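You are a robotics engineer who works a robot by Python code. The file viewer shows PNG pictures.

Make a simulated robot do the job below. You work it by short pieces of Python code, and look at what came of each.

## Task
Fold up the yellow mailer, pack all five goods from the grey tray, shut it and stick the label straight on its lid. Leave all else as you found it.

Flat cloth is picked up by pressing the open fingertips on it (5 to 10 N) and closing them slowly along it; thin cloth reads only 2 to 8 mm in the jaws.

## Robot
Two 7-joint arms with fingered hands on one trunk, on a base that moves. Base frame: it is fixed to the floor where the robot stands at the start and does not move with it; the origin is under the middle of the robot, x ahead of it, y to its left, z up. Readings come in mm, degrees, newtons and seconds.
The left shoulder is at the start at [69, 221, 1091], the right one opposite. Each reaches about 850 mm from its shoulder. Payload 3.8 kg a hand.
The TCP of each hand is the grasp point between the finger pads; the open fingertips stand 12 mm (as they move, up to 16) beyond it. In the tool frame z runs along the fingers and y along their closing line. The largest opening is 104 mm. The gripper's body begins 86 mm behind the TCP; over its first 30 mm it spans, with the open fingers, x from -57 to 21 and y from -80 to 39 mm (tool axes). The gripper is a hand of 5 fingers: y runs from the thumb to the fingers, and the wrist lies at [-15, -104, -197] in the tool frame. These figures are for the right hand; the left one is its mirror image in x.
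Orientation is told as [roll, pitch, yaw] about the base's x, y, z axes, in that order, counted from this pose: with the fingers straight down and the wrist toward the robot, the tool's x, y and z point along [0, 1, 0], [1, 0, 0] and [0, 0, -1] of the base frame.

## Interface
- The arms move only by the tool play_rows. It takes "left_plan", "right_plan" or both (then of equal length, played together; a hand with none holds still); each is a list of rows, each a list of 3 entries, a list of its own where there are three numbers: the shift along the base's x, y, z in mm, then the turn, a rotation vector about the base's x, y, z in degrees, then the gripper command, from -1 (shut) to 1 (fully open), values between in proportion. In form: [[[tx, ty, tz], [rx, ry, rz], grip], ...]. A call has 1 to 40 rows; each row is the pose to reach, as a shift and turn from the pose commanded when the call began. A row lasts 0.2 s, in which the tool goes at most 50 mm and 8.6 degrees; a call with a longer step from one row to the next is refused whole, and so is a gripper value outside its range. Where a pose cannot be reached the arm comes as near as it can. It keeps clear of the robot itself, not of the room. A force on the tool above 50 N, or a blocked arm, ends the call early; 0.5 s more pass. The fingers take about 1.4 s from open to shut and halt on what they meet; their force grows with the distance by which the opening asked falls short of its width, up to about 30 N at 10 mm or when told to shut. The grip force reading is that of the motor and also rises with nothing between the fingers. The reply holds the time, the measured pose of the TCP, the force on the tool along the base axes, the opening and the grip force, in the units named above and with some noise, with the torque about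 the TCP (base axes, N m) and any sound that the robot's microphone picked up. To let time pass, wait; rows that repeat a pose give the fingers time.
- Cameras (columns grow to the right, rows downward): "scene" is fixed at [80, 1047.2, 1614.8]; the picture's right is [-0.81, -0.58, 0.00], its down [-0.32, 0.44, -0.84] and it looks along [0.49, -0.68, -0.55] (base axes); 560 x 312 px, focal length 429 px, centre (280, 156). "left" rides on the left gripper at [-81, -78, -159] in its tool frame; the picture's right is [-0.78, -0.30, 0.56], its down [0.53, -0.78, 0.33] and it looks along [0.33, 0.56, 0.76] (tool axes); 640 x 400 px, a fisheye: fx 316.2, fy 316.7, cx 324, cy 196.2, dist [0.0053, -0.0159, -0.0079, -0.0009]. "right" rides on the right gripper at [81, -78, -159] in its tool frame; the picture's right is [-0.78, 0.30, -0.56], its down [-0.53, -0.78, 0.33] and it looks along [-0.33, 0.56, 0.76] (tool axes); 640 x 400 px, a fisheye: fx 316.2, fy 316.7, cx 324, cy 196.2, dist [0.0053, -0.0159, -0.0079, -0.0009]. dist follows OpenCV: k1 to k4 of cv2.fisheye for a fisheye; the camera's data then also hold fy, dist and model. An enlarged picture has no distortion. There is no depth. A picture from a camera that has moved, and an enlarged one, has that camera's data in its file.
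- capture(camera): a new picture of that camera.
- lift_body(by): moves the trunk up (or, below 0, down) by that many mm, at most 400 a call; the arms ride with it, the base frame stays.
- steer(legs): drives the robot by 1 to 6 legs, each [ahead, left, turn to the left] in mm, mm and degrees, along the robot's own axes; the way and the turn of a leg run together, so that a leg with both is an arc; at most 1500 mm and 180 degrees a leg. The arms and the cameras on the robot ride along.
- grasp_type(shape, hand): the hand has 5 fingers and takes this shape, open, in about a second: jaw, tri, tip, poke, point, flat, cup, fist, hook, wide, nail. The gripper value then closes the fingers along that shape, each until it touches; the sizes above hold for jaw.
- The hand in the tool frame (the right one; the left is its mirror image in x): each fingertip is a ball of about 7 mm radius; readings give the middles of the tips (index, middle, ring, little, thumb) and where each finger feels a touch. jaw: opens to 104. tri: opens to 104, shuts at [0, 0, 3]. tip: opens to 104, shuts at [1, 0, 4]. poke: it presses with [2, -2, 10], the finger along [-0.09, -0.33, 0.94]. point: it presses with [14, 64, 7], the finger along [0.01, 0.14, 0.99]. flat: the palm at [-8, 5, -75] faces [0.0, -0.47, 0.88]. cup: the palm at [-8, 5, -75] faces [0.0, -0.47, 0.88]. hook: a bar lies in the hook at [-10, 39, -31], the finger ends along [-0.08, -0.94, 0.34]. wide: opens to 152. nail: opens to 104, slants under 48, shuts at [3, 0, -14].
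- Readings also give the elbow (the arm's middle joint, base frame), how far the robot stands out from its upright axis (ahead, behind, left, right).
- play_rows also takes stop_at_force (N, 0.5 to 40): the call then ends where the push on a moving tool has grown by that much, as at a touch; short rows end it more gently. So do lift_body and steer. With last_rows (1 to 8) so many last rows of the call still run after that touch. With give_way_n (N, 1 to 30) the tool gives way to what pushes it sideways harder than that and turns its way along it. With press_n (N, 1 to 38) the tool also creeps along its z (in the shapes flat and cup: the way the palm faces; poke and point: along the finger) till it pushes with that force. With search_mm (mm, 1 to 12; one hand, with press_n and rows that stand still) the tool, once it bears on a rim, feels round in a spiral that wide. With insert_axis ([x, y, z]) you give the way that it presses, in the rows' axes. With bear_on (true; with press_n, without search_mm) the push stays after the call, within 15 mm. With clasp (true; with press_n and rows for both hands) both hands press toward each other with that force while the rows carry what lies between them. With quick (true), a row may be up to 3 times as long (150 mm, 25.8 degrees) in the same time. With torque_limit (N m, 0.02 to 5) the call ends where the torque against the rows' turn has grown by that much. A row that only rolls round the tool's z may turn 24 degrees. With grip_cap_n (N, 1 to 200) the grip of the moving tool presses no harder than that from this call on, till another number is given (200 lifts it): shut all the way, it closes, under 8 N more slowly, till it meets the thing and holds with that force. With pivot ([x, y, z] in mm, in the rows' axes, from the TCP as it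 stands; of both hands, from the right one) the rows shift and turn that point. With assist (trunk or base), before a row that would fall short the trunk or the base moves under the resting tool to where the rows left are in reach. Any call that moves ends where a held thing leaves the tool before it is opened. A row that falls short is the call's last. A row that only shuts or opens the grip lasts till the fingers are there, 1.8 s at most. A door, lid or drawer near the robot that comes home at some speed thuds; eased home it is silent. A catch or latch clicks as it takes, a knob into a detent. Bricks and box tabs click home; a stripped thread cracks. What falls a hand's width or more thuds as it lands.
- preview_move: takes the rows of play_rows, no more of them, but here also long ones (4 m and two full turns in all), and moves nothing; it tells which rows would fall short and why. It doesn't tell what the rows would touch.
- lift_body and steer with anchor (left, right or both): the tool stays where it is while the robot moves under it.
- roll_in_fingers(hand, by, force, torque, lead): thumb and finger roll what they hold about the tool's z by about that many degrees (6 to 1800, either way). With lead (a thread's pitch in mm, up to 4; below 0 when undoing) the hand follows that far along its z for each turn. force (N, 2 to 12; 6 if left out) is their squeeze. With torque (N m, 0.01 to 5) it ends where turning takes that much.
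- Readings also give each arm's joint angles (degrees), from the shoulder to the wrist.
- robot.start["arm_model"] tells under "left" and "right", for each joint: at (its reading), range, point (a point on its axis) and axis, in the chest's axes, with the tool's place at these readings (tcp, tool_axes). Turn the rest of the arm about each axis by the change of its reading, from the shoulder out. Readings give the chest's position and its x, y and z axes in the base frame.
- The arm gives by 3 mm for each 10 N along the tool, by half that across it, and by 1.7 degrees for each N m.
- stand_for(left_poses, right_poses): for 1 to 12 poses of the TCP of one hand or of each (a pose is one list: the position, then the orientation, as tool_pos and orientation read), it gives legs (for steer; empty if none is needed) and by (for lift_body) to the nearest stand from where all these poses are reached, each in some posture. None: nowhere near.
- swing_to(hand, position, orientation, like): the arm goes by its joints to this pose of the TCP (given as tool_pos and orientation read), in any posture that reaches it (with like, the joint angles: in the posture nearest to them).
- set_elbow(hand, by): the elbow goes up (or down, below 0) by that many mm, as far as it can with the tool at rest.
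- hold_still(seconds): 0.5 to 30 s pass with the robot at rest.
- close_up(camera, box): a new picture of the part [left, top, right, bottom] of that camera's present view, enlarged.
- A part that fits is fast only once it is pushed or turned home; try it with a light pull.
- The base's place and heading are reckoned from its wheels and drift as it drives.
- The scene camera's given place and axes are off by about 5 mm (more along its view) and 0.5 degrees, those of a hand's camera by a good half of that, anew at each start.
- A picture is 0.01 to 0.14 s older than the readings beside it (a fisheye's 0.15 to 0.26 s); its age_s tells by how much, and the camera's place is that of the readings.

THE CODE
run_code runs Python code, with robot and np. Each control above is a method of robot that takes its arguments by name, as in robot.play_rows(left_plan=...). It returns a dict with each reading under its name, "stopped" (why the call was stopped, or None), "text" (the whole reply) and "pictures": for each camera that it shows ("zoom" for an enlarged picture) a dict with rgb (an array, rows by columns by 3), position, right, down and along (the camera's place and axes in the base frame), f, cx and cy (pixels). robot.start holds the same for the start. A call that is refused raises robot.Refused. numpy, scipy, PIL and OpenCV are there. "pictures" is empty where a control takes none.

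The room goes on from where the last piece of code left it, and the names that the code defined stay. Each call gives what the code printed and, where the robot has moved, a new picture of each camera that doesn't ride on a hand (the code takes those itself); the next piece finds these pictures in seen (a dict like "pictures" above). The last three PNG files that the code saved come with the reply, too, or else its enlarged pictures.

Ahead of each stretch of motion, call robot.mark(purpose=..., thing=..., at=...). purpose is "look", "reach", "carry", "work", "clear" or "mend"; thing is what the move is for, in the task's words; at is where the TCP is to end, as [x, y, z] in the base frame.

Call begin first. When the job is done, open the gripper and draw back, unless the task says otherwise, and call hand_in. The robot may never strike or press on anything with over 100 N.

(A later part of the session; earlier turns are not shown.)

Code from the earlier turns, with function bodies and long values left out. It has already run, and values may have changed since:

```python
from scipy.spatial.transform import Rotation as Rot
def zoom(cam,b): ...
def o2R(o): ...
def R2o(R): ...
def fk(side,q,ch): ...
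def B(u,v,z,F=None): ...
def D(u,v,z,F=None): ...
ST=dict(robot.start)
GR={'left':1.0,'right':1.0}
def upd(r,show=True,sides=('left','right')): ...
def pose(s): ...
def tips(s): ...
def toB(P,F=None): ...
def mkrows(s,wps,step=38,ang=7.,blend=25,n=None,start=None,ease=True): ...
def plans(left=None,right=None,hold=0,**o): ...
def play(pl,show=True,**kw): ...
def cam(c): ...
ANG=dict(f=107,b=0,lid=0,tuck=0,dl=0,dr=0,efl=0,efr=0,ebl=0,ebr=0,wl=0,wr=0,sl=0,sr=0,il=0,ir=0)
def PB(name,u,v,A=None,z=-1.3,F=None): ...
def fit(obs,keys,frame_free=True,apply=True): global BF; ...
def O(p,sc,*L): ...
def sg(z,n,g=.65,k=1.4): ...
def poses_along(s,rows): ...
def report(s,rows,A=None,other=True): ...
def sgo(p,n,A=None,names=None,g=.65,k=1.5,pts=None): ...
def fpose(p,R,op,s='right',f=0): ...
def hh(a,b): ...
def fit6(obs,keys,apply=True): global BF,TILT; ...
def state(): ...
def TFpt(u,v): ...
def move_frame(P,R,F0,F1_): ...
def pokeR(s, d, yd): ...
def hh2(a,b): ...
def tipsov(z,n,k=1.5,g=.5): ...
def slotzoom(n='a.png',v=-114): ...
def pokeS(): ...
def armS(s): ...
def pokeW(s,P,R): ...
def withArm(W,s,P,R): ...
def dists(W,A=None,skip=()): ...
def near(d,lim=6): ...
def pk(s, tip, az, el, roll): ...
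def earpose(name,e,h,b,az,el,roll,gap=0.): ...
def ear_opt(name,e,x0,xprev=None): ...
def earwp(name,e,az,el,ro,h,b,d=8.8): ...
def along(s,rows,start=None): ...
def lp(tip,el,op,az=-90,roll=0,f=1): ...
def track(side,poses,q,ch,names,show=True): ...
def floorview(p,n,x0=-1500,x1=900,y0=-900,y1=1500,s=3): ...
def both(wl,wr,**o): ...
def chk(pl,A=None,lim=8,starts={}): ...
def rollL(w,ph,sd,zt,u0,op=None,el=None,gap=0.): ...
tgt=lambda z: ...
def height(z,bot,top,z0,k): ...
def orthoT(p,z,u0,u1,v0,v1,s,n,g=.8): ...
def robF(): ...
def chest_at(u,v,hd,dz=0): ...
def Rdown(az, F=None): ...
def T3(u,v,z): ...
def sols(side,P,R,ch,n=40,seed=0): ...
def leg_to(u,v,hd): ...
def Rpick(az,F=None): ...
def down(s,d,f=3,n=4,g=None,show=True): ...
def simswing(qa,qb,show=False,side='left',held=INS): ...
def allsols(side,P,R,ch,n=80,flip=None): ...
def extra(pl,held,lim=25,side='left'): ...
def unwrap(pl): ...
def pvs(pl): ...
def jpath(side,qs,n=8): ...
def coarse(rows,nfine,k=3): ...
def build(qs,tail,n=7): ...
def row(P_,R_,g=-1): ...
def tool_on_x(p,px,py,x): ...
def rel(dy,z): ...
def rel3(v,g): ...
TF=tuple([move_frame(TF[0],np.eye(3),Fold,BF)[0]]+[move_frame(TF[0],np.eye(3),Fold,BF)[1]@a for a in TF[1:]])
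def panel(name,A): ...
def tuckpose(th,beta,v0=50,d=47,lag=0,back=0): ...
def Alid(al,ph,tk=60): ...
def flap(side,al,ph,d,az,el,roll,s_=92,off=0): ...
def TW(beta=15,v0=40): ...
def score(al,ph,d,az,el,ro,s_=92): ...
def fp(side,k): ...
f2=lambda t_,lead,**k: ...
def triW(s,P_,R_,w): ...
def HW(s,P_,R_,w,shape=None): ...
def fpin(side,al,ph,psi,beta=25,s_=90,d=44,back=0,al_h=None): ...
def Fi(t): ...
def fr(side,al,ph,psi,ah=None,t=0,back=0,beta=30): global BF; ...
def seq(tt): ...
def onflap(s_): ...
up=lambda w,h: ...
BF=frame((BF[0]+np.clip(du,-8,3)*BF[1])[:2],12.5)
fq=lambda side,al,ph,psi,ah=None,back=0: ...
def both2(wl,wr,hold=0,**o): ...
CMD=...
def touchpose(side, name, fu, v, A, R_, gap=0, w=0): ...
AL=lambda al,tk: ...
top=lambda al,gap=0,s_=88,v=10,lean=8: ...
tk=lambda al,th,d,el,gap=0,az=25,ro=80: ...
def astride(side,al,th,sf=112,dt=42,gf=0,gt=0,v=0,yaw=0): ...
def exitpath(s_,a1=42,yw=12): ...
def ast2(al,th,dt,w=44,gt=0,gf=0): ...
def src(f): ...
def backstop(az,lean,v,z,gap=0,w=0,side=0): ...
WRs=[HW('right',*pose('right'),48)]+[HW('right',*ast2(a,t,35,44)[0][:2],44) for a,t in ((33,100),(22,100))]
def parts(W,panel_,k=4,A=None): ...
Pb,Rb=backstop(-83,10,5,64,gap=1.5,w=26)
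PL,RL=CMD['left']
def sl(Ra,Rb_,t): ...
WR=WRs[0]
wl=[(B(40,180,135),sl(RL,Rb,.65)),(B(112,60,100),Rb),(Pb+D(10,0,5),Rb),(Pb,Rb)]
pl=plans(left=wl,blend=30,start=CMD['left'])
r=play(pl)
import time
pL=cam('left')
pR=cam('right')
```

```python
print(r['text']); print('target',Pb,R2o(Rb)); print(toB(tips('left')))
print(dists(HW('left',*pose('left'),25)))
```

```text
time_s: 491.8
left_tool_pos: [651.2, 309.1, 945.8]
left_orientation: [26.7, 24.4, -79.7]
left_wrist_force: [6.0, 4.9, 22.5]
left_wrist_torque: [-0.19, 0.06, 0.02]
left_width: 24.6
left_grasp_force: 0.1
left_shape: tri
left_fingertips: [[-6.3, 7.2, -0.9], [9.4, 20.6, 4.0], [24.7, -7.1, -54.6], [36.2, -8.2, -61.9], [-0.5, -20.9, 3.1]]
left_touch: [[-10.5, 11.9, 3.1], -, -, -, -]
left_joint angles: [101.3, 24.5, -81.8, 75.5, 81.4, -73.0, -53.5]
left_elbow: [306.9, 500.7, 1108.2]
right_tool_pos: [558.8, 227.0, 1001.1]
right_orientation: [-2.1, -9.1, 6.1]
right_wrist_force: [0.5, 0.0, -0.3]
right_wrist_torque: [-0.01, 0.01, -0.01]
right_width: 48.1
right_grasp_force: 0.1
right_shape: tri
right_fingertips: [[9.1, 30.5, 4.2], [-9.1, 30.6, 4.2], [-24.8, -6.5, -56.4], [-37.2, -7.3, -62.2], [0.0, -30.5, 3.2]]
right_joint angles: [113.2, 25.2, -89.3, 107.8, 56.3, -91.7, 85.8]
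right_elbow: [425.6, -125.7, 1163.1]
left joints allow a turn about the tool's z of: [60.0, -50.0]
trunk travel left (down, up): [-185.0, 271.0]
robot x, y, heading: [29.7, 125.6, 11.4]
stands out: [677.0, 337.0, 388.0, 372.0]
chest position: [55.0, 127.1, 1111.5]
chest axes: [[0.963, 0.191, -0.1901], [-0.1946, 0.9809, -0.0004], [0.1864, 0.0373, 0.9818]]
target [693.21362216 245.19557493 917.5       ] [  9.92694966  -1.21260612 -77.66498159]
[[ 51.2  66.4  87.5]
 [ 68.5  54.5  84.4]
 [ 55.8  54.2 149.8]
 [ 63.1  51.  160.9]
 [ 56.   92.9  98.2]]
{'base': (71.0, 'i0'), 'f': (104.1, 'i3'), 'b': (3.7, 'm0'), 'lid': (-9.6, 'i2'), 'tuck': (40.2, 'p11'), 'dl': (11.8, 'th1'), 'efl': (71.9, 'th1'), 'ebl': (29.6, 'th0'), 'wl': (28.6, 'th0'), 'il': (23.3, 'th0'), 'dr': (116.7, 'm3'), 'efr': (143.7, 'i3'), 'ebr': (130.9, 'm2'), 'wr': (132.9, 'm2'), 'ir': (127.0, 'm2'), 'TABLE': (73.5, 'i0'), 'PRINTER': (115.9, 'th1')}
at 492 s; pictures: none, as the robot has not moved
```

```python
WLn=HW('left',*pose('left'),25); WRn=HW('right',*pose('right'),48)
print(hh2(WLn,WRn))
print(robot.preview_move(left_plan=[[[0,0,0],[0,0,0],GR['left']],[[0,0,15],[0,0,0],GR['left']]])['text'])
print(fk if 0 else '', )
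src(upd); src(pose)
for i,(P_,R_,w) in enumerate(along('left',pl['left_plan']) if 0 else []): pass
z=zoom('scene',[230,120,380,240]); sg(z,'c.png')
zB=zoom('right',[40,100,440,400]); sg(zB,'b.png')
zA=zoom('left',[250,0,640,330]); sg(zA,'a.png')
```

```text
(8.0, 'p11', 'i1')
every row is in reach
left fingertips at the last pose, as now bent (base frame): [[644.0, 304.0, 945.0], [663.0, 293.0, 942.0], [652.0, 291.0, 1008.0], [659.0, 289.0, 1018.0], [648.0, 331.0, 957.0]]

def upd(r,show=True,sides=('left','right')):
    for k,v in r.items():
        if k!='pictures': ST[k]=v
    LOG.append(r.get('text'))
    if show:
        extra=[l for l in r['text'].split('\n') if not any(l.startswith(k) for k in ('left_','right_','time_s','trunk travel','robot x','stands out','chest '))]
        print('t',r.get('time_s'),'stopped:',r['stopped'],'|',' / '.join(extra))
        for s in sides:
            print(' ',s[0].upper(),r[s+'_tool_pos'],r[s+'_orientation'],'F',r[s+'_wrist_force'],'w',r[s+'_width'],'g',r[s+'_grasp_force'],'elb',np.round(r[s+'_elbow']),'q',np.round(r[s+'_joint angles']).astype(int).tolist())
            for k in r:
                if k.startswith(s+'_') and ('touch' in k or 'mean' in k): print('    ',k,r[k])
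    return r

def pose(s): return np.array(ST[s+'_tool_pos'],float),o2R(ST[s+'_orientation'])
at 492 s; pictures: scene, c.png, b.png, a.png
```

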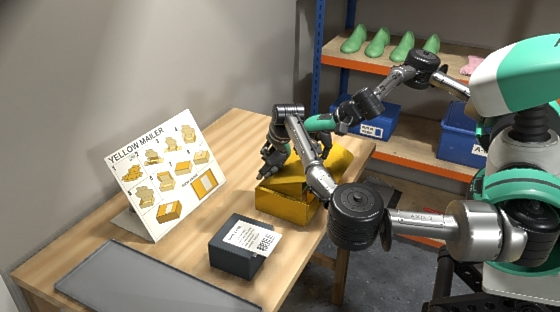

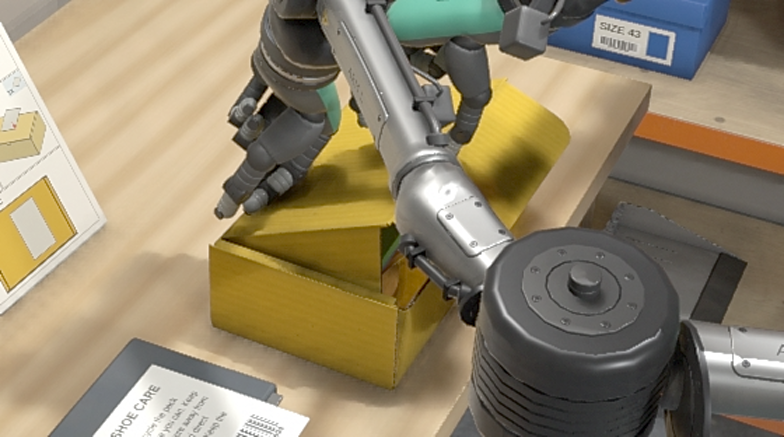

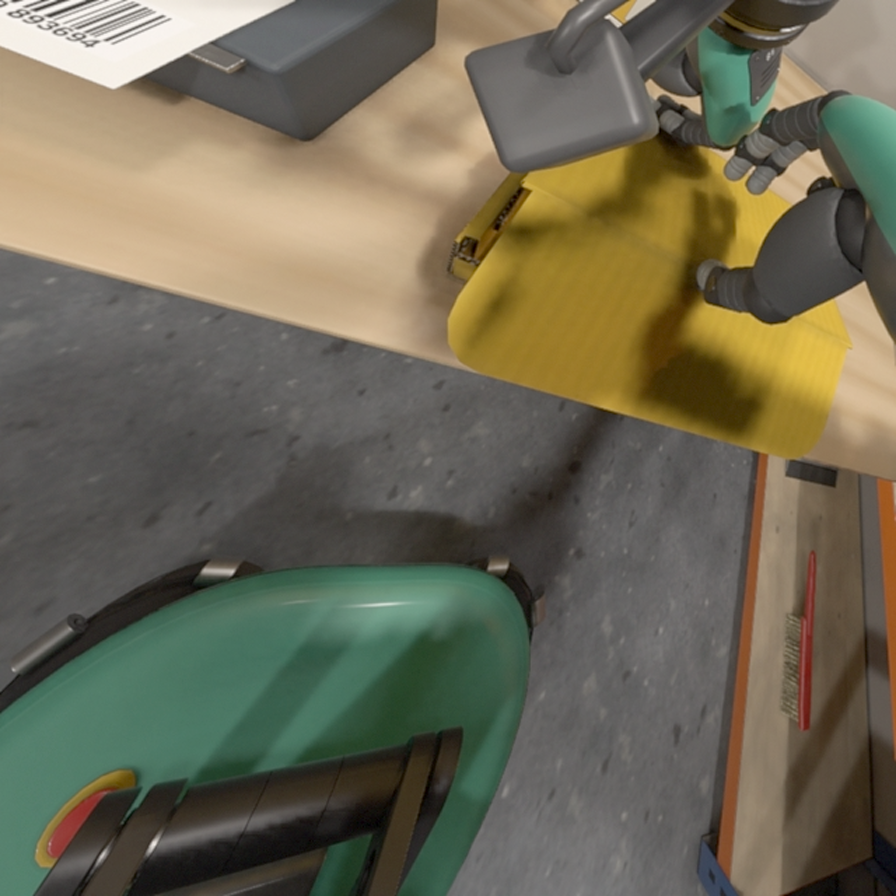

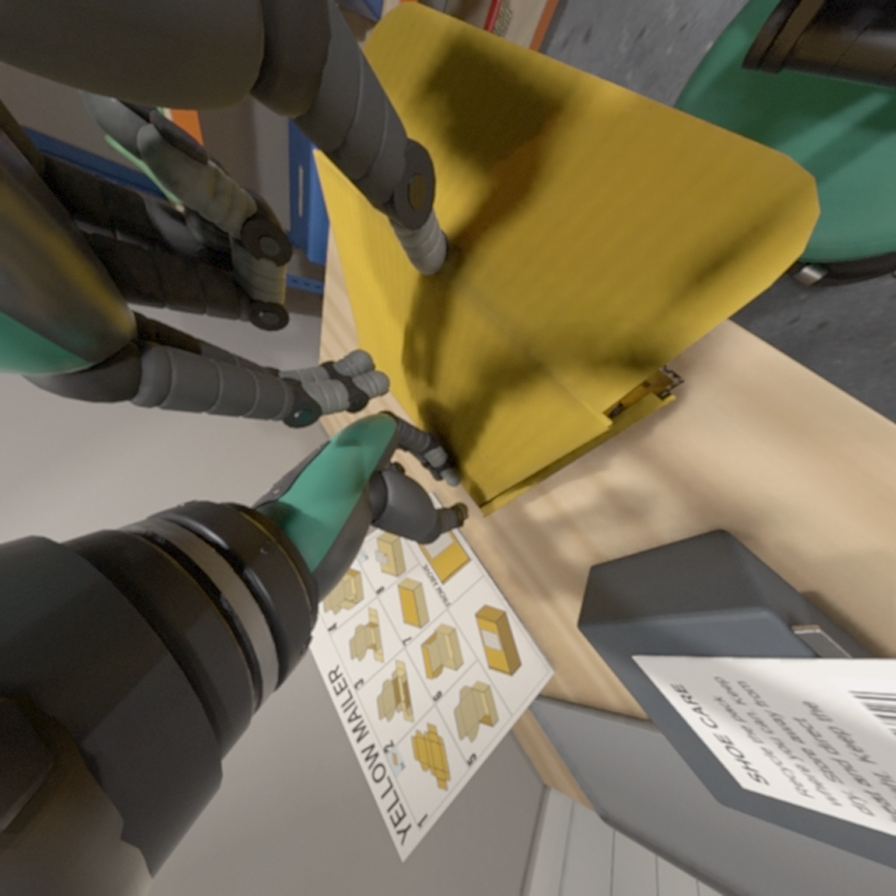

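```python
lr=pl['left_plan'][-1]
Pm,Rm=np.array([513.4,407.5,983.6]),o2R([-46.2,4.7,51.3])
Pc=Pm+lr[0]; Rc=Rot.from_rotvec(lr[1],degrees=True).as_matrix()@Rm
print('stale start',PL,R2o(RL),' -> pose those rows really asked',Pc,R2o(Rc))
CMD['left']=(Pc,Rc)
ANG.update(lid=65,tuck=45)
obs=O(zA,1.4,('lid',294,110,612,425),('base',-75,121,676,398,76),('base',75.5,121,484,515,76),('lid',294,-110,314,150),('tuck',363,86,790,158),('tuck',358,99,813,180))+O(zB,1.4,('lid',294,110,521,183),('lid',294,-110,851,347),('base',-75,121,454,241,76),('base',-75,121,447,270,-2.5),('tuck',363,86,478,372),('tuck',363,-86,793,458))
fit(obs,['lid','tuck'])
print(180-ANG['b']-ANG['lid'],toB(BF[0],TF))
sgo(zA,'a.png',k=1.4); sgo(zB,'b.png',k=1.4)
print(toB(tips('right')), toB(tips('left')))
```

```text
stale start [556.00848308 342.1283148  965.11547168] [-61.79772838  -0.87659846  76.5137536 ]  -> pose those rows really asked [650.61 310.57 935.98] [ 25.83179989  24.46027775 -80.32928959]
frame [590.2 217.8   7.4] {'lid': np.float64(64.8), 'tuck': np.float64(46.8)} res mm [ 2.9  6.3  0.9  2.2  0.4 13.8  3.4  1.9  2.8  4.4  2.9  0.4]
24.8207640254504 [ 118.2  385.3 -853.5]
[[  1.   21.4 148. ]
 [  0.6   3.2 148.6]
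 [-46.   -9.2 203.1]
 [-48.  -21.4 209.2]
 [-59.6  13.7 139.6]] [[ 66.5  76.6  87.5]
 [ 83.3  64.2  84.4]
 [ 70.7  64.3 149.8]
 [ 77.8  60.8 160.9]
 [ 72.1 102.9  98.2]]
at 492 s; pictures: a.png, b.png
```

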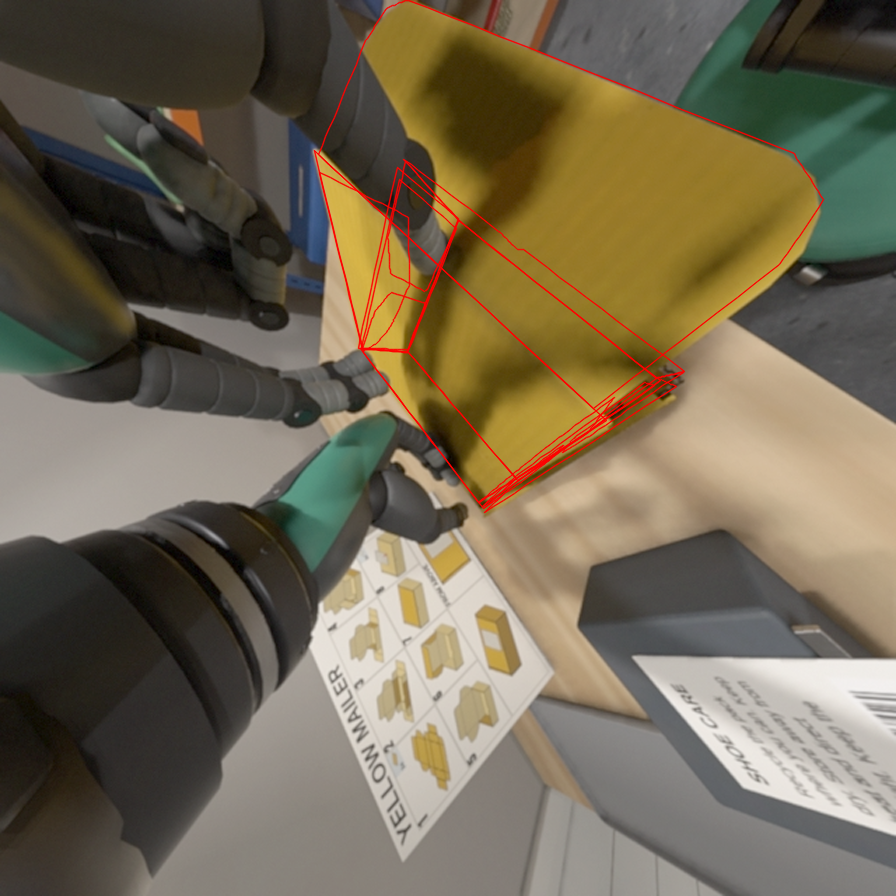

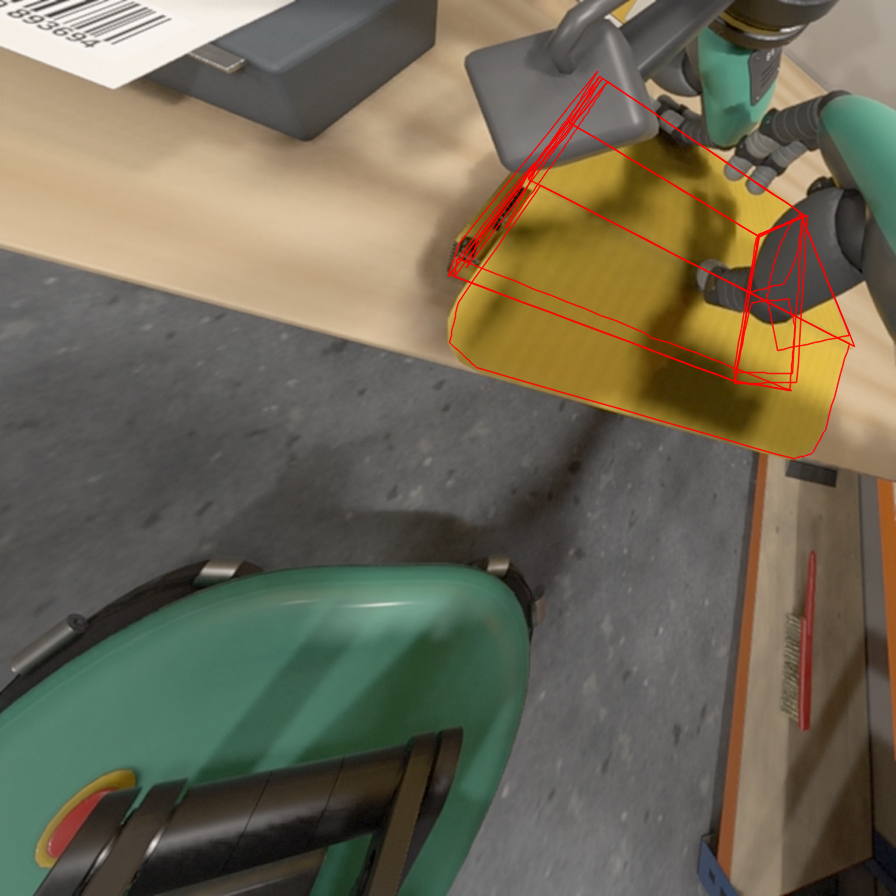

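```python
def along2(s,rows,start):
    return [(start[0]+np.array(r_[0]),Rot.from_rotvec(r_[1],degrees=True).as_matrix()@start[1],(r_[2]+1)*52) for r_ in rows]
print('right CMD vs measured',CMD['right'][0],pose('right')[0],R2o(CMD['right'][1]),ST['right_orientation'])
Pb,Rb=backstop(-83,10,8,64,gap=2,w=26)
THL=np.array([0,-30.5,3.2])
def thumbpose(al,th,dt,R_,v=-4,gt=0):
    T_=PB('tuck',294+dt,v,AL(al,th),z=-2.6-8.3-gt); return T_-R_@THL,R_
Rr=ast2(35,98,35,w=48)[0][1]
wr=[thumbpose(36,47,35,Rr,gt=2)]
wl=[(Pc+D(8,0,22),Rc),(B(112,35,92),Rb),(Pb+D(10,0,4),Rb),(Pb,Rb)]
pl=both2(wl,wr,hold=1,blend=15,step=25)
# right hand gets out of the way first
n=len(pl['left_plan']); rr=mkrows('right',wr,start=CMD['right'],step=15); pl['right_plan']=rr+[rr[-1]]*(n-len(rr))
print(n,pvs(pl))
for a,b in zip(along2('left',pl['left_plan'],CMD['left']),along2('right',pl['right_plan'],CMD['right'])):
    Wa,Wb=HW('left',*a),HW('right',*b); print(toB(a[0]),near(dists(Wa,AL(34,47)),12),toB(b[0]),near(dists(Wb),8),hh2(Wa,Wb))
```

```text
right CMD vs measured [ 560.87317554  226.89568948 1001.78447549] [ 558.8  227.  1001.1] [-2.         -8.97744824  6.21879783] [-2.1, -9.1, 6.1]
9 every row is in reach
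[75.8 84.2 93.6] {'b': (-3.2, 'i0'), 'lid': (-4.9, 'i0')} [-31.7  10.  152.3] {'lid': (2.6, 'th0'), 'tuck': (2.6, 'th0')} (16.1, 'p11', 'i1')
[ 85.3  75.6 102. ] {'b': (8.7, 'i0'), 'lid': (8.7, 'i0')} [-39.1   4.4 160.4] {} (32.9, 'p11', 'i2')
[92.3 65.1 99.6] {} [-46.5  -1.1 168.4] {} (51.5, 'p11', 'i1')
[99.2 54.6 97. ] {} [-50.2  -3.9 172.4] {} (57.7, 'cam', 'i3')
[106.   43.9  94.1] {} [-50.2  -3.9 172.4] {} (59.0, 'cam', 'i3')
[109.1  27.   84.8] {} [-50.2  -3.9 172.4] {} (53.0, 'cam', 'i3')
[102.5  10.4  69.6] {} [-50.2  -3.9 172.4] {} (36.4, 'cam', 'i3')
[93.  8. 64.] {'b': (1.9, 'th1'), 'lid': (1.9, 'th1')} [-50.2  -3.9 172.4] {} (34.5, 'cam', 'i3')
[93.  8. 64.] {'b': (1.9, 'th1'), 'lid': (1.9, 'th1')} [-50.2  -3.9 172.4] {} (34.5, 'cam', 'i3')
at 492 s; pictures: scene
```

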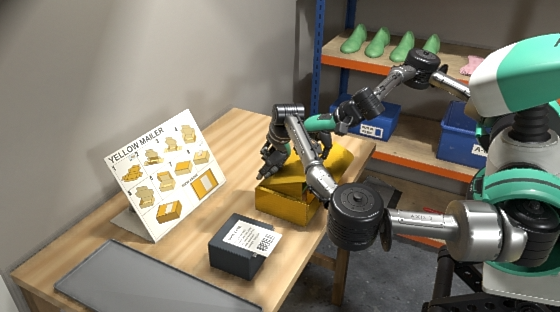

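```python
robot.mark(purpose='mend',thing='yellow mailer (left hand off the lid, to the back wall)',at=Pb.tolist())
r=play(pl); CMD['left']=(Pb,Rb); CMD['right']=wr[-1]
print(toB(pose('left')[0]),toB(pose('right')[0]))
time.sleep(.3)
pL=cam('left'); pR=cam('right'); sgo(pL,'a.png'); sgo(pR,'b.png')
z=zoom('scene',[230,120,380,240]); sg(z,'c.png')
```

```text
t 493.9 stopped: None | left joints allow a turn about the tool's z of: [20.0, -50.0] / right joints allow a turn about the tool's z of: [120.0, -230.0]
  L [679.4, 236.7, 915.8] [9.9, -0.8, -75.6] F [0.7, -0.5, 0.5] w 27.4 g 0.1 elb [ 329.  445. 1070.] q [92, 13, -70, 52, 96, -69, -57]
  R [539.2, 207.5, 1025.4] [-2.0, -11.1, 7.1] F [0.0, 0.3, 0.5] w 48.6 g 0.1 elb [ 413. -145. 1169.] q [115, 29, -87, 115, 57, -94, 86]
     right_touch [None, None, None, None, [3.8, -35.7, 12.2]]
[90.8  7.2 62.3] [-51.9  -3.7 171.9]
at 494 s; pictures: scene, a.png, b.png, c.png
```

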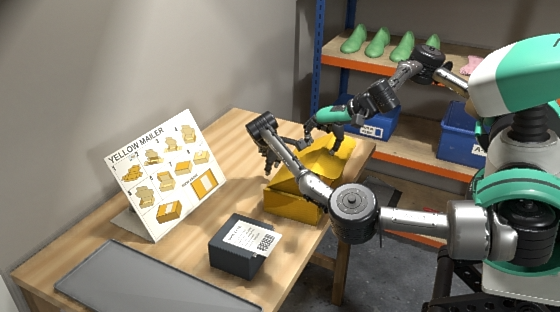

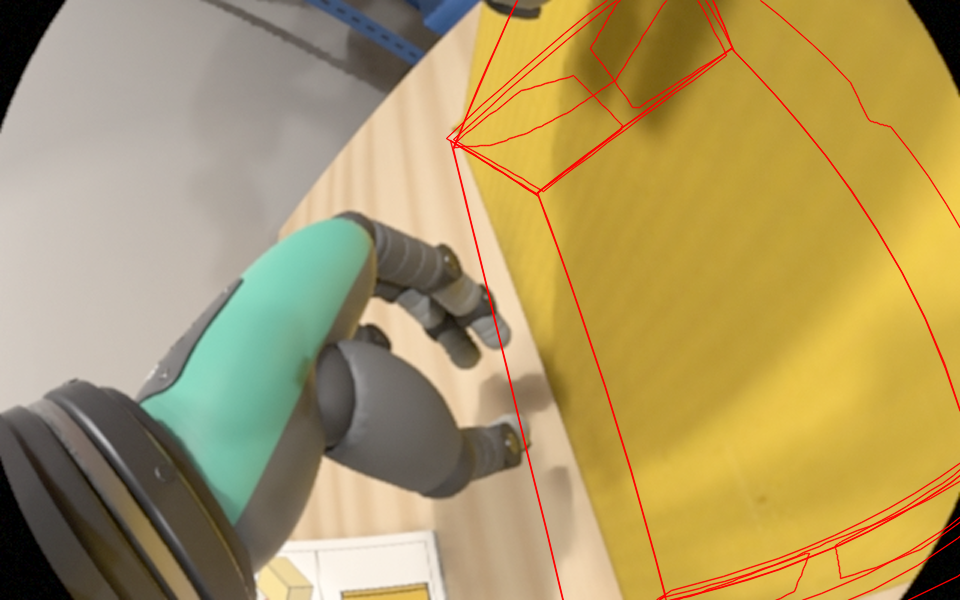

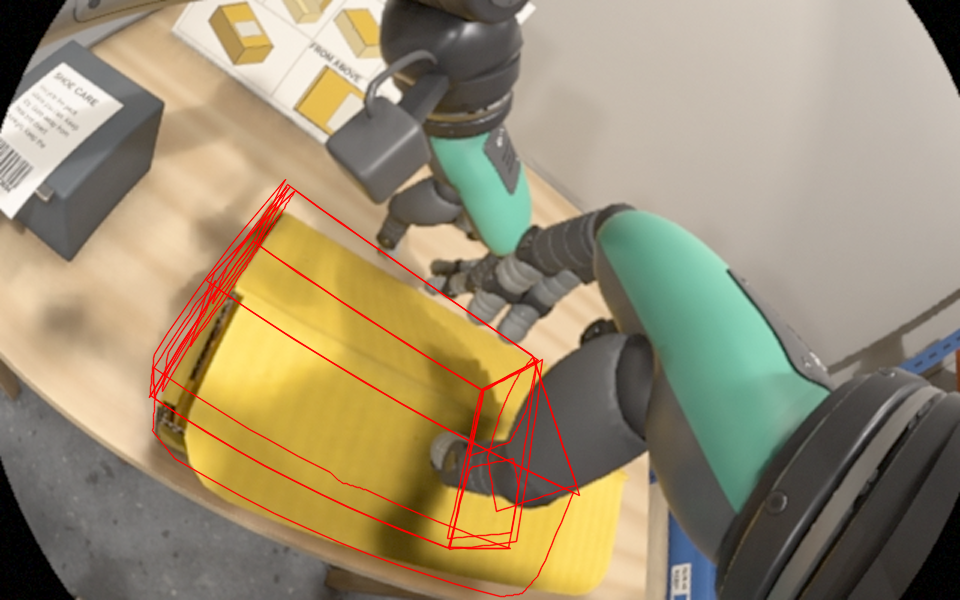

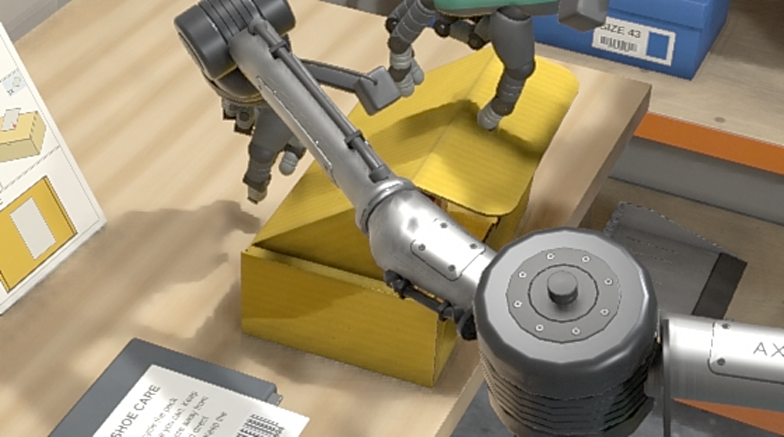

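```python
zB=zoom('right',[80,100,440,400]); sg(zB,'b.png',k=1.5)
zA=zoom('left',[260,40,560,400]); sg(zA,'a.png',k=1.5)
```

```text
at 494 s; pictures: b.png, a.png
```

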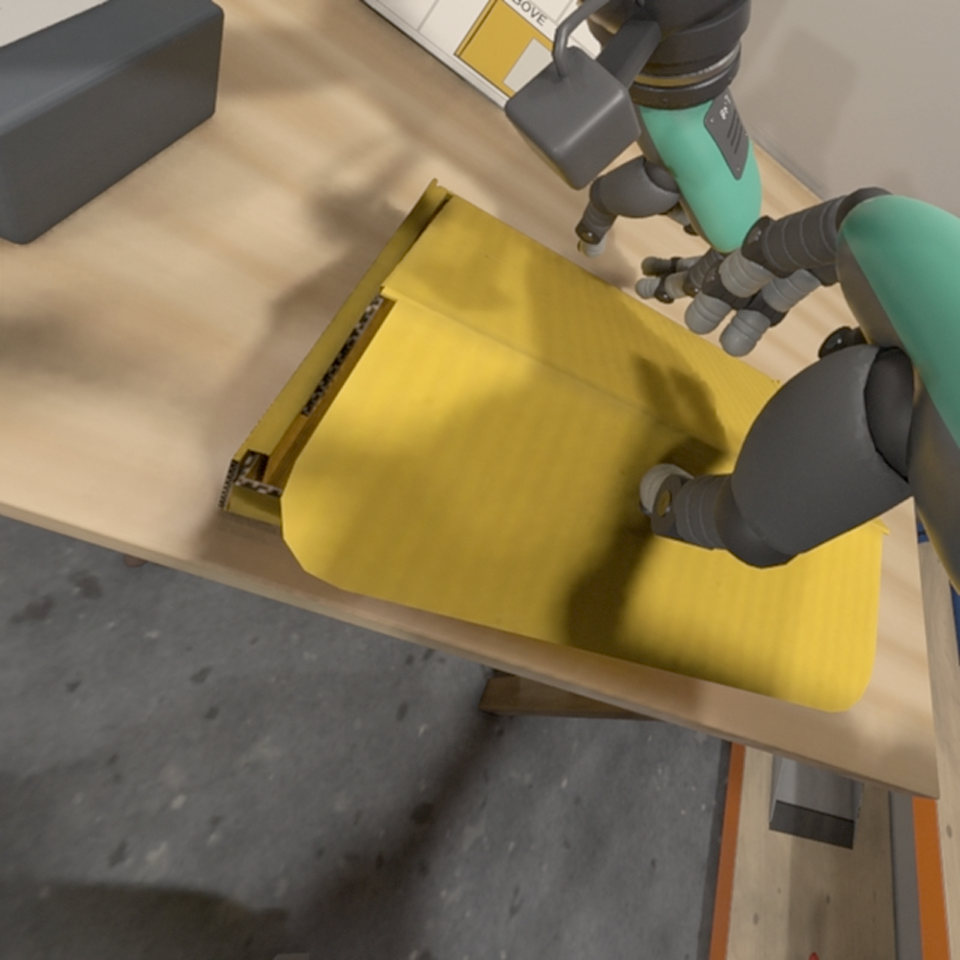

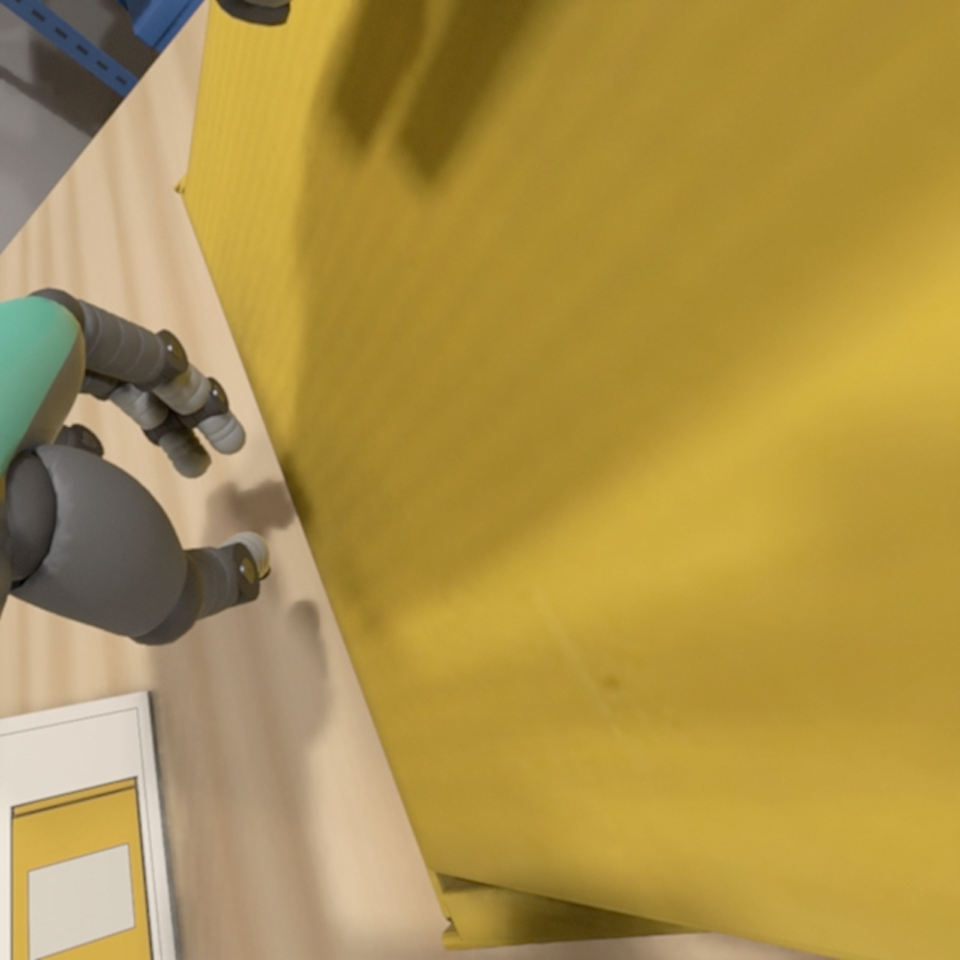

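```python
ANG.update(lid=54,tuck=47)
obs=O(zA,1.5,('base',75.5,-121,176,188,76),('base',75.5,121.5,443,945,76),('lid',150,110,428,868,-2.6),('lid',150,-110,184,199,-2.6))+O(zB,1.5,('base',75.5,121.5,434,179,76),('lid',294,110,382,290),('lid',294,-110,888,532),('base',-75,121,234,460,76),('base',-75,121,219,505,-2.5),('tuck',363,86,304,570),('tuck',363,-86,838,712),('lid',150,110,452,195,-2.6))
fit(obs,['b','lid','tuck'])
print(180-ANG['b']-ANG['lid'],toB(BF[0],TF))
sgo(zA,'a.png',k=1.5); sgo(zB,'b.png',k=1.5)
print(toB(tips('right')), toB(tips('left')))
print(parts(HW('left',*pose('left'),27),'b'))
```

```text
frame [578.6 207.7  11.9] {'b': np.float64(92.3), 'lid': np.float64(51.0), 'tuck': np.float64(45.8)} res mm [3.  1.7 1.6 0.8 1.7 2.2 0.5 2.1 4.1 6.6 0.3 0.4]
36.689177891204736 [ 105.   377.1 -853.5]
[[ -7.1  14.3 173.3]
 [ -8.7  -3.8 174. ]
 [-57.8 -13.3 226.8]
 [-60.8 -25.3 232.8]
 [-69.5  10.9 162.1]] [[ 97.1 -14.   57.2]
 [115.5 -12.6  60.3]
 [119.2  16.1 120.2]
 [129.2  17.7 129.4]
 [104.4  29.2  59.3]]
[(13.0, 'i2', [94.4, -25.2, 79.2]), (13.3, 'i2', [91.7, -28.7, 87.8]), (15.7, 'i1', [97.1, -21.8, 70.6]), (17.4, 'i3', [89.8, -27.4, 96.1])]
at 494 s; pictures: a.png, b.png
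```

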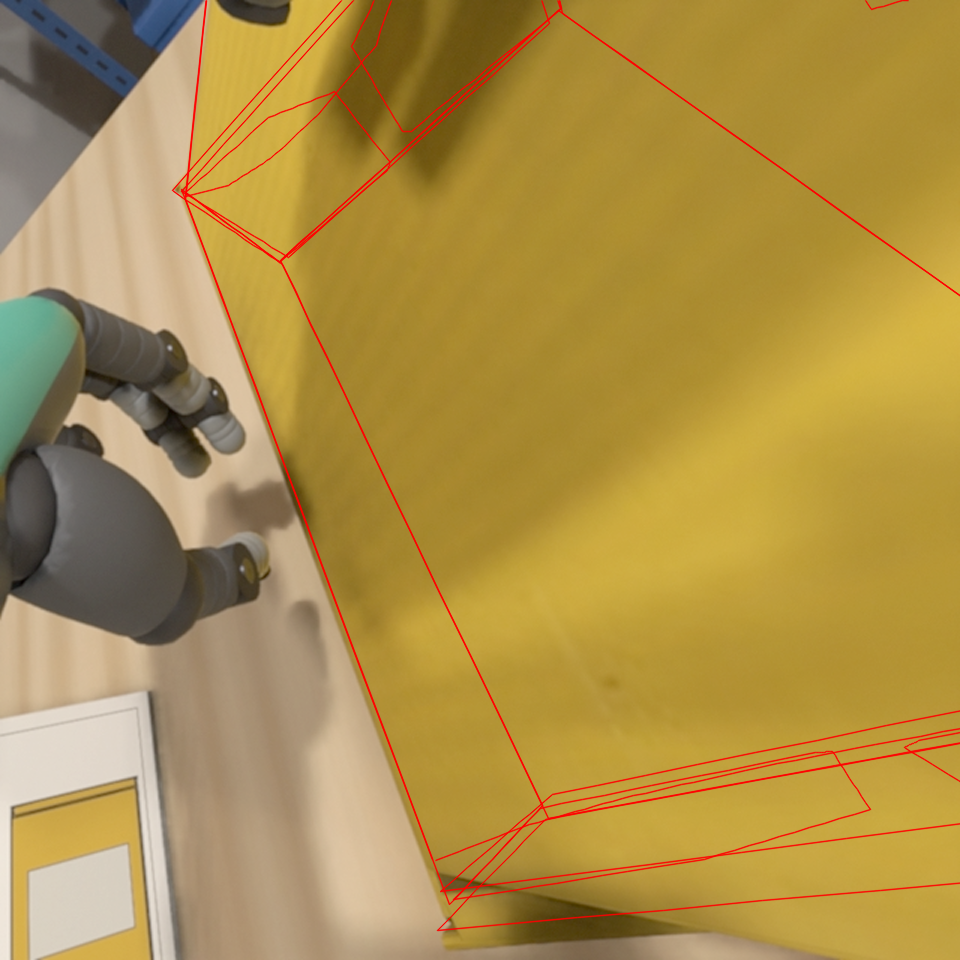

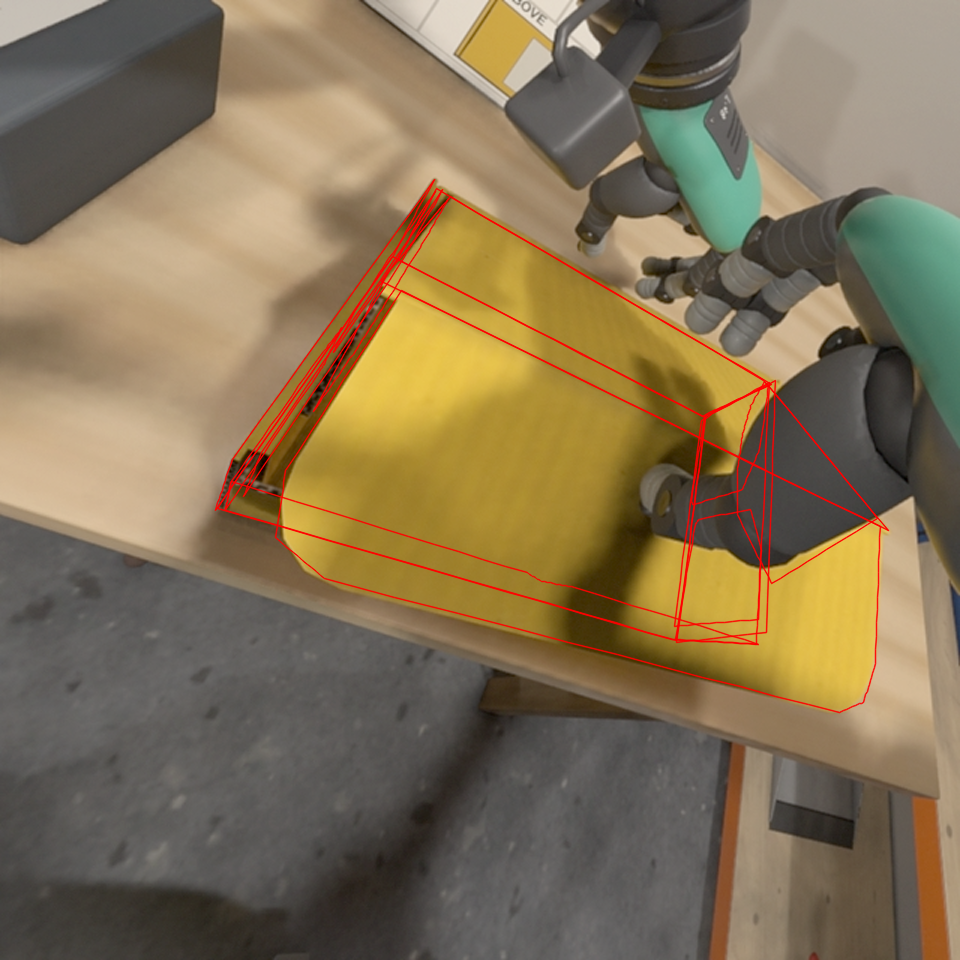

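```python
ANG['b']=91.; ANG['lid']=52.3
Pb,Rb=backstop(-84,10,10,65,gap=2,w=26)
Rr=ast2(35,98,35,w=48)[0][1]
wr=[thumbpose(a,t,dt,Rr,v=2) for a,t,dt in ((36.5,46,33),(35,60,37),(34,75,38),(33.5,88,38),(33,101,38))]
rr=mkrows('right',wr,start=CMD['right'],step=9,blend=5,ease=False)
ll=mkrows('left',[(Pb,Rb)],start=CMD['left'],n=3,ease=False)
rr=[rr[0]]+rr+[rr[-1]]*2; ll+= [ll[-1]]*(len(rr)-len(ll))
pl=dict(left_plan=ll,right_plan=rr); print(len(rr),pvs(pl))
for a,b in zip(along2('left',ll,CMD['left']),along2('right',rr,CMD['right'])):
    Wa,Wb=HW('left',*a),HW('right',*b); print(toB(a[0]),toB(b[0]),hh2(Wa,Wb))
print(near(dists(Wb,AL(33,101)),15),near(dists(Wa,AL(33,101)),25))
ok=hh2(Wa,Wb)[0]>12
if ok:
    robot.mark(purpose='work',thing='yellow mailer (fold the tuck flap in)',at=wr[-1][0].tolist())
    r=play(pl); CMD['left']=(Pb,Rb); CMD['right']=wr[-1]
    time.sleep(.3)
    zB=zoom('right',[80,100,440,400]); sg(zB,'b.png',k=1.5)
    z=zoom('scene',[230,120,380,240]); sg(z,'c.png')
```

```text
10 every row is in reach
[101.8   8.8  64.3] [-44.3   3.9 172.6] (34.7, 'cam', 'i3')
[96.7  9.4 64.7] [-44.3   3.9 172.6] (32.9, 'cam', 'i3')
[91.7 10.  65. ] [-49.9   2.1 167.6] (31.4, 'cam', 'i3')
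[91.7 10.  65. ] [-52.7   2.1 159.8] (30.4, 'cam', 'i3')
[91.7 10.  65. ] [-52.8   2.1 151.6] (29.8, 'cam', 'i3')
[91.7 10.  65. ] [-51.    2.1 143.5] (29.1, 'cam', 'i3')
[91.7 10.  65. ] [-47.    2.1 136.3] (28.2, 'cam', 'i3')
[91.7 10.  65. ] [-41.8   2.1 129.8] (27.7, 'cam', 'i3')
[91.7 10.  65. ] [-41.8   2.1 129.8] (27.7, 'cam', 'i3')
[91.7 10.  65. ] [-41.8   2.1 129.8] (27.7, 'cam', 'i3')
{'lid': (-5.7, 'i0'), 'tuck': (-1.3, 'cr')} {'b': (2.0, 'th1'), 'lid': (2.0, 'th1')}
t 496.4 stopped: None | left joints allow a turn about the tool's z of: [30.0, -50.0] / right joints allow a turn about the tool's z of: [100.0, -230.0]
  L [666.3, 235.8, 917.5] [10.0, -0.9, -71.9] F [2.7, 0.8, 0.7] w 26.7 g 0.0 elb [ 320.  470. 1071.] q [93, 18, -73, 62, 96, -65, -48]
     left_mean force [2.06, 0.19, 0.2]
     left_touch [[-15.8, 29.8, -10.3], None, None, None, None]
  R [534.6, 201.3, 983.1] [-2.0, -10.9, 12.1] F [-4.8, -1.1, 2.2] w 50.2 g 0.0 elb [ 416. -166. 1152.] q [112, 33, -90, 120, 52, -89, 86]
     right_mean force [-3.71, -0.24, 2.49]
     right_touch [None, None, None, None, [0.5, -30.3, 8.0]]
at 497 s; pictures: scene, b.png, c.png
```

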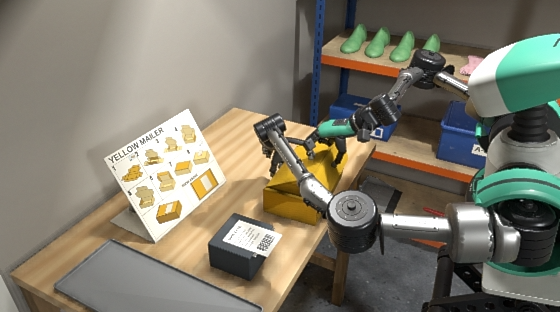

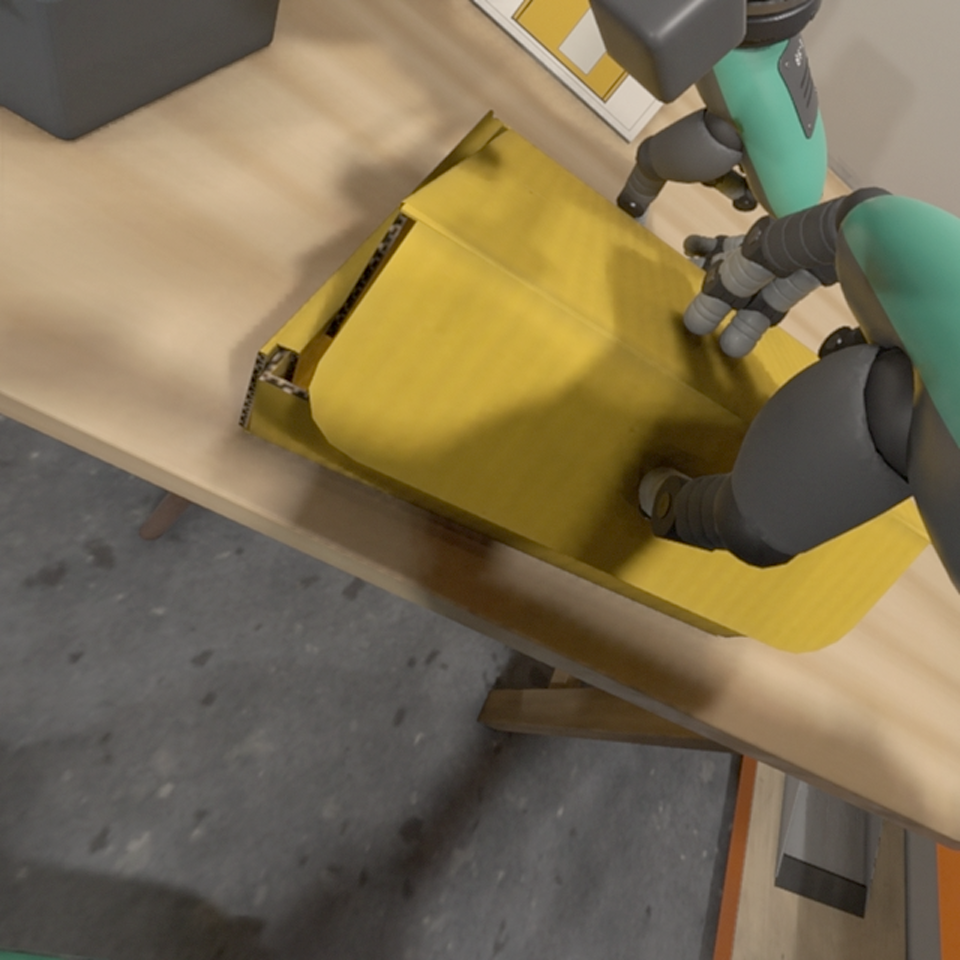

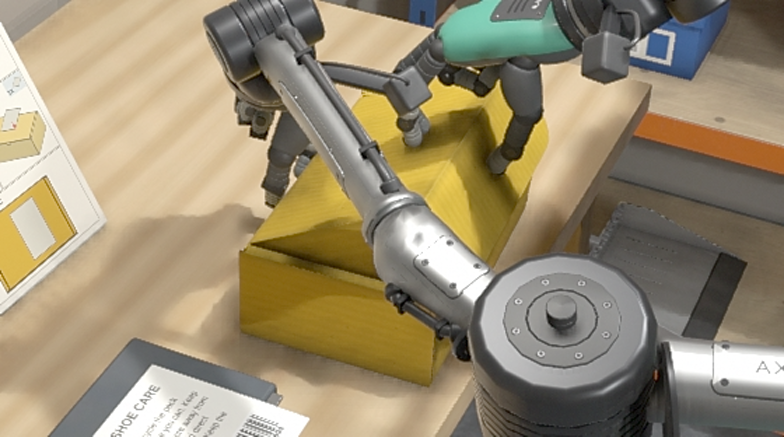

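```python
ANG.update(lid=62,tuck=85)
pL=cam('left'); zA=zoom('left',[260,40,560,400])
obs=O(zB,1.5,('base',75.5,121.5,492,111,76),('lid',294,110,400,205,-1.5),('base',-75,121,259,353,76),('base',-75,121,240,426,-2.5),('tuck',363,86,330,444),('tuck',363,-86,790,652),('lid',150,110,508,128,-2.6),('f',-149,117,262,378,-1.3),('tuck',358,99,312,420))
fit(obs,['f','lid','tuck'])
print(180-ANG['b']-ANG['lid'],toB(BF[0],TF))
sgo(zB,'b.png',k=1.5); sgo(zA,'a.png',k=1.2)
print(toB(tips('right'))); print('tip',toB(PB('tuck',363,0,z=-2.6)),'front top inner',toB(PB('f',-149,50,z=0)),'crease',toB(PB('lid',294,0)))
print(near(dists(HW('right',*pose('right'),50)),15))
```

```text
frame [581.  206.1  11.9] {'f': np.float64(84.8), 'lid': np.float64(60.1), 'tuck': np.float64(79.5)} res mm [1.1 2.4 2.2 2.8 6.4 2.2 0.6 0.5 1.5]
28.888840126777637 [ 107.2  375.2 -853.5]
[[-15.7  13.9 130.9]
 [-15.6  -4.3 131.6]
 [-63.6 -18.  184.6]
 [-65.5 -30.2 190.5]
 [-79.5   4.4 120.2]]
tip [-98.1  -0.   91. ] front top inner [-80.  50.  73.] crease [-53.3  -0.  143.5]
{'lid': (-0.4, 'i0'), 'tuck': (-4.4, 'th0')}
at 497 s; pictures: b.png, a.png
```

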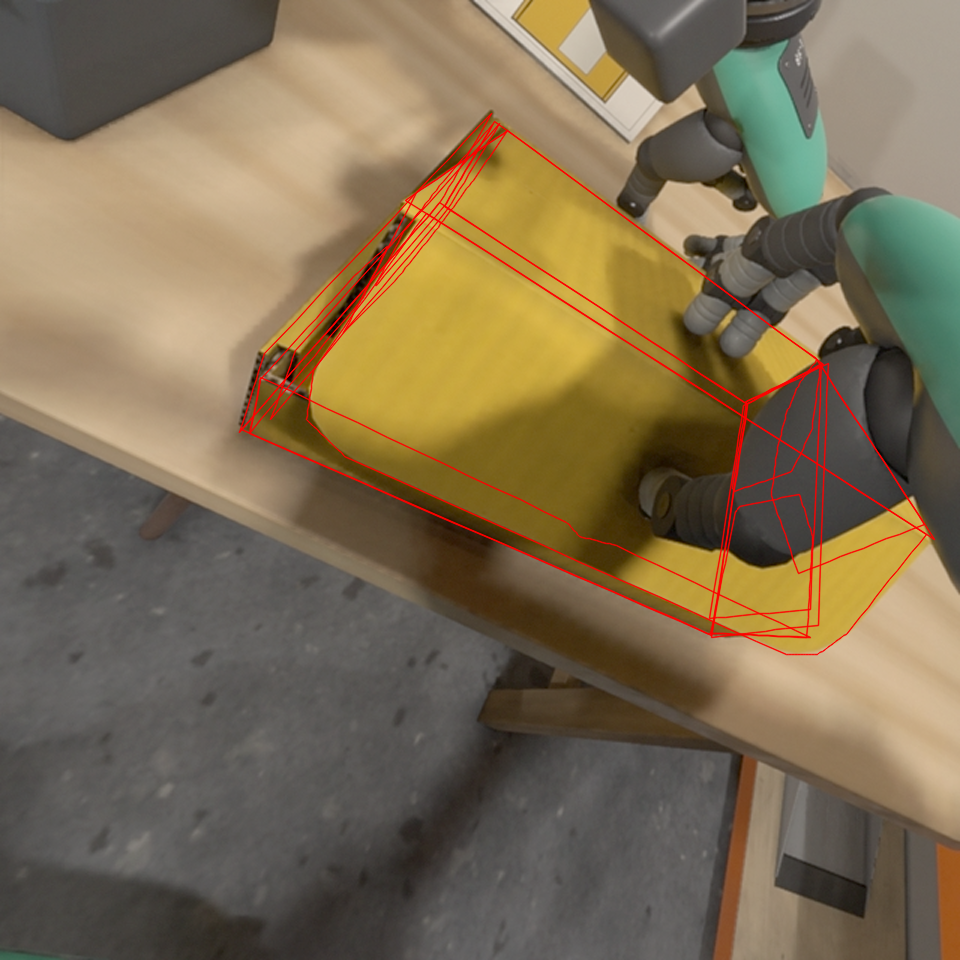

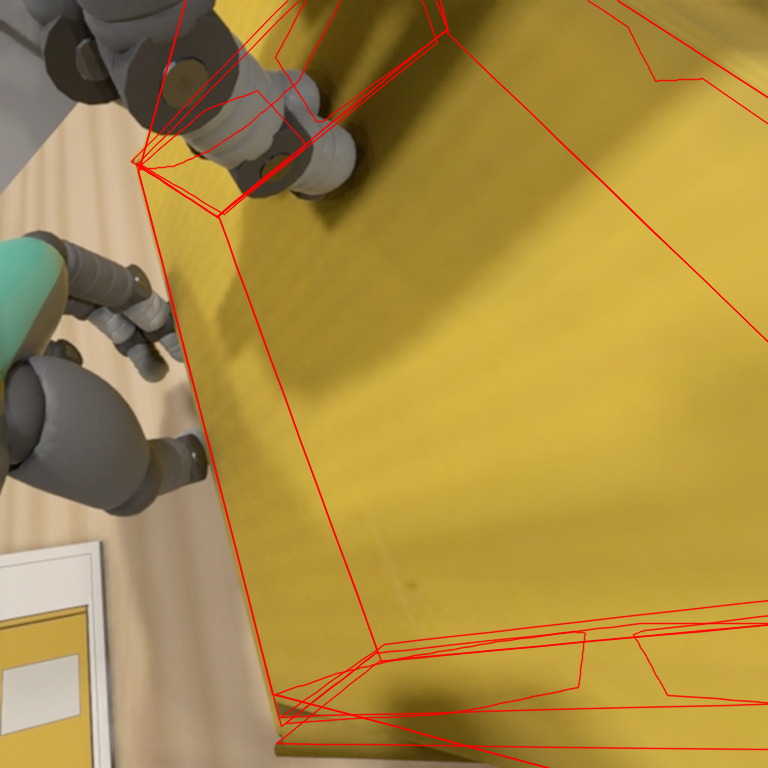

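```python
def rel(s,vec,R=None,g=None,n=3,hold=1,**kw):
    P_,R_=CMD[s]; tgt=(P_+vec,R_ if R is None else R)
    rows=mkrows(s,[tgt+((g,) if g is not None else ())],start=CMD[s],n=n,ease=False); rows+=[rows[-1]]*hold
    r=play({s+'_plan':rows},**kw)
    CMD[s]=tgt if not r['stopped'] else pose(s)
    return r
robot.mark(purpose='work',thing='yellow mailer (fold the tuck flap in)',at=(CMD['right'][0]+D(13,0,-2)).tolist())
r=rel('right',D(13,0,-2),n=3,hold=2)
time.sleep(.3)
zB=zoom('right',[80,100,440,400]); sg(zB,'b.png',k=1.5)
z=zoom('scene',[260,150,360,240]); sg(z,'c.png')
print(toB(tips('right')))
```

```text
t 498.5 stopped: None | right joints allow a turn about the tool's z of: [110.0, -230.0]
  L [667.2, 235.9, 917.2] [10.0, -0.9, -71.7] F [6.1, 0.0, 0.5] w 27.2 g 0.1 elb [ 318.  472. 1069.] q [93, 18, -73, 62, 96, -65, -48]
     left_mean force [5.04, 0.48, 0.31]
     left_touch [[-14.6, 29.7, -11.2], None, None, None, None]
  R [548.2, 204.1, 982.2] [-2.0, -10.8, 12.1] F [-5.9, -0.1, 2.4] w 48.5 g 0.0 elb [ 419. -162. 1148.] q [111, 33, -90, 118, 52, -87, 84]
     right_mean force [-6.61, -0.58, 2.57]
     right_touch [None, None, None, None, [0.6, -25.2, 4.9]]
[[ -1.8  13.9 130. ]
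 [ -1.7  -4.3 130.6]
 [-49.6 -18.  183.7]
 [-51.5 -30.2 189.7]
 [-62.6   5.1 121.1]]
at 499 s; pictures: scene, b.png, c.png
```

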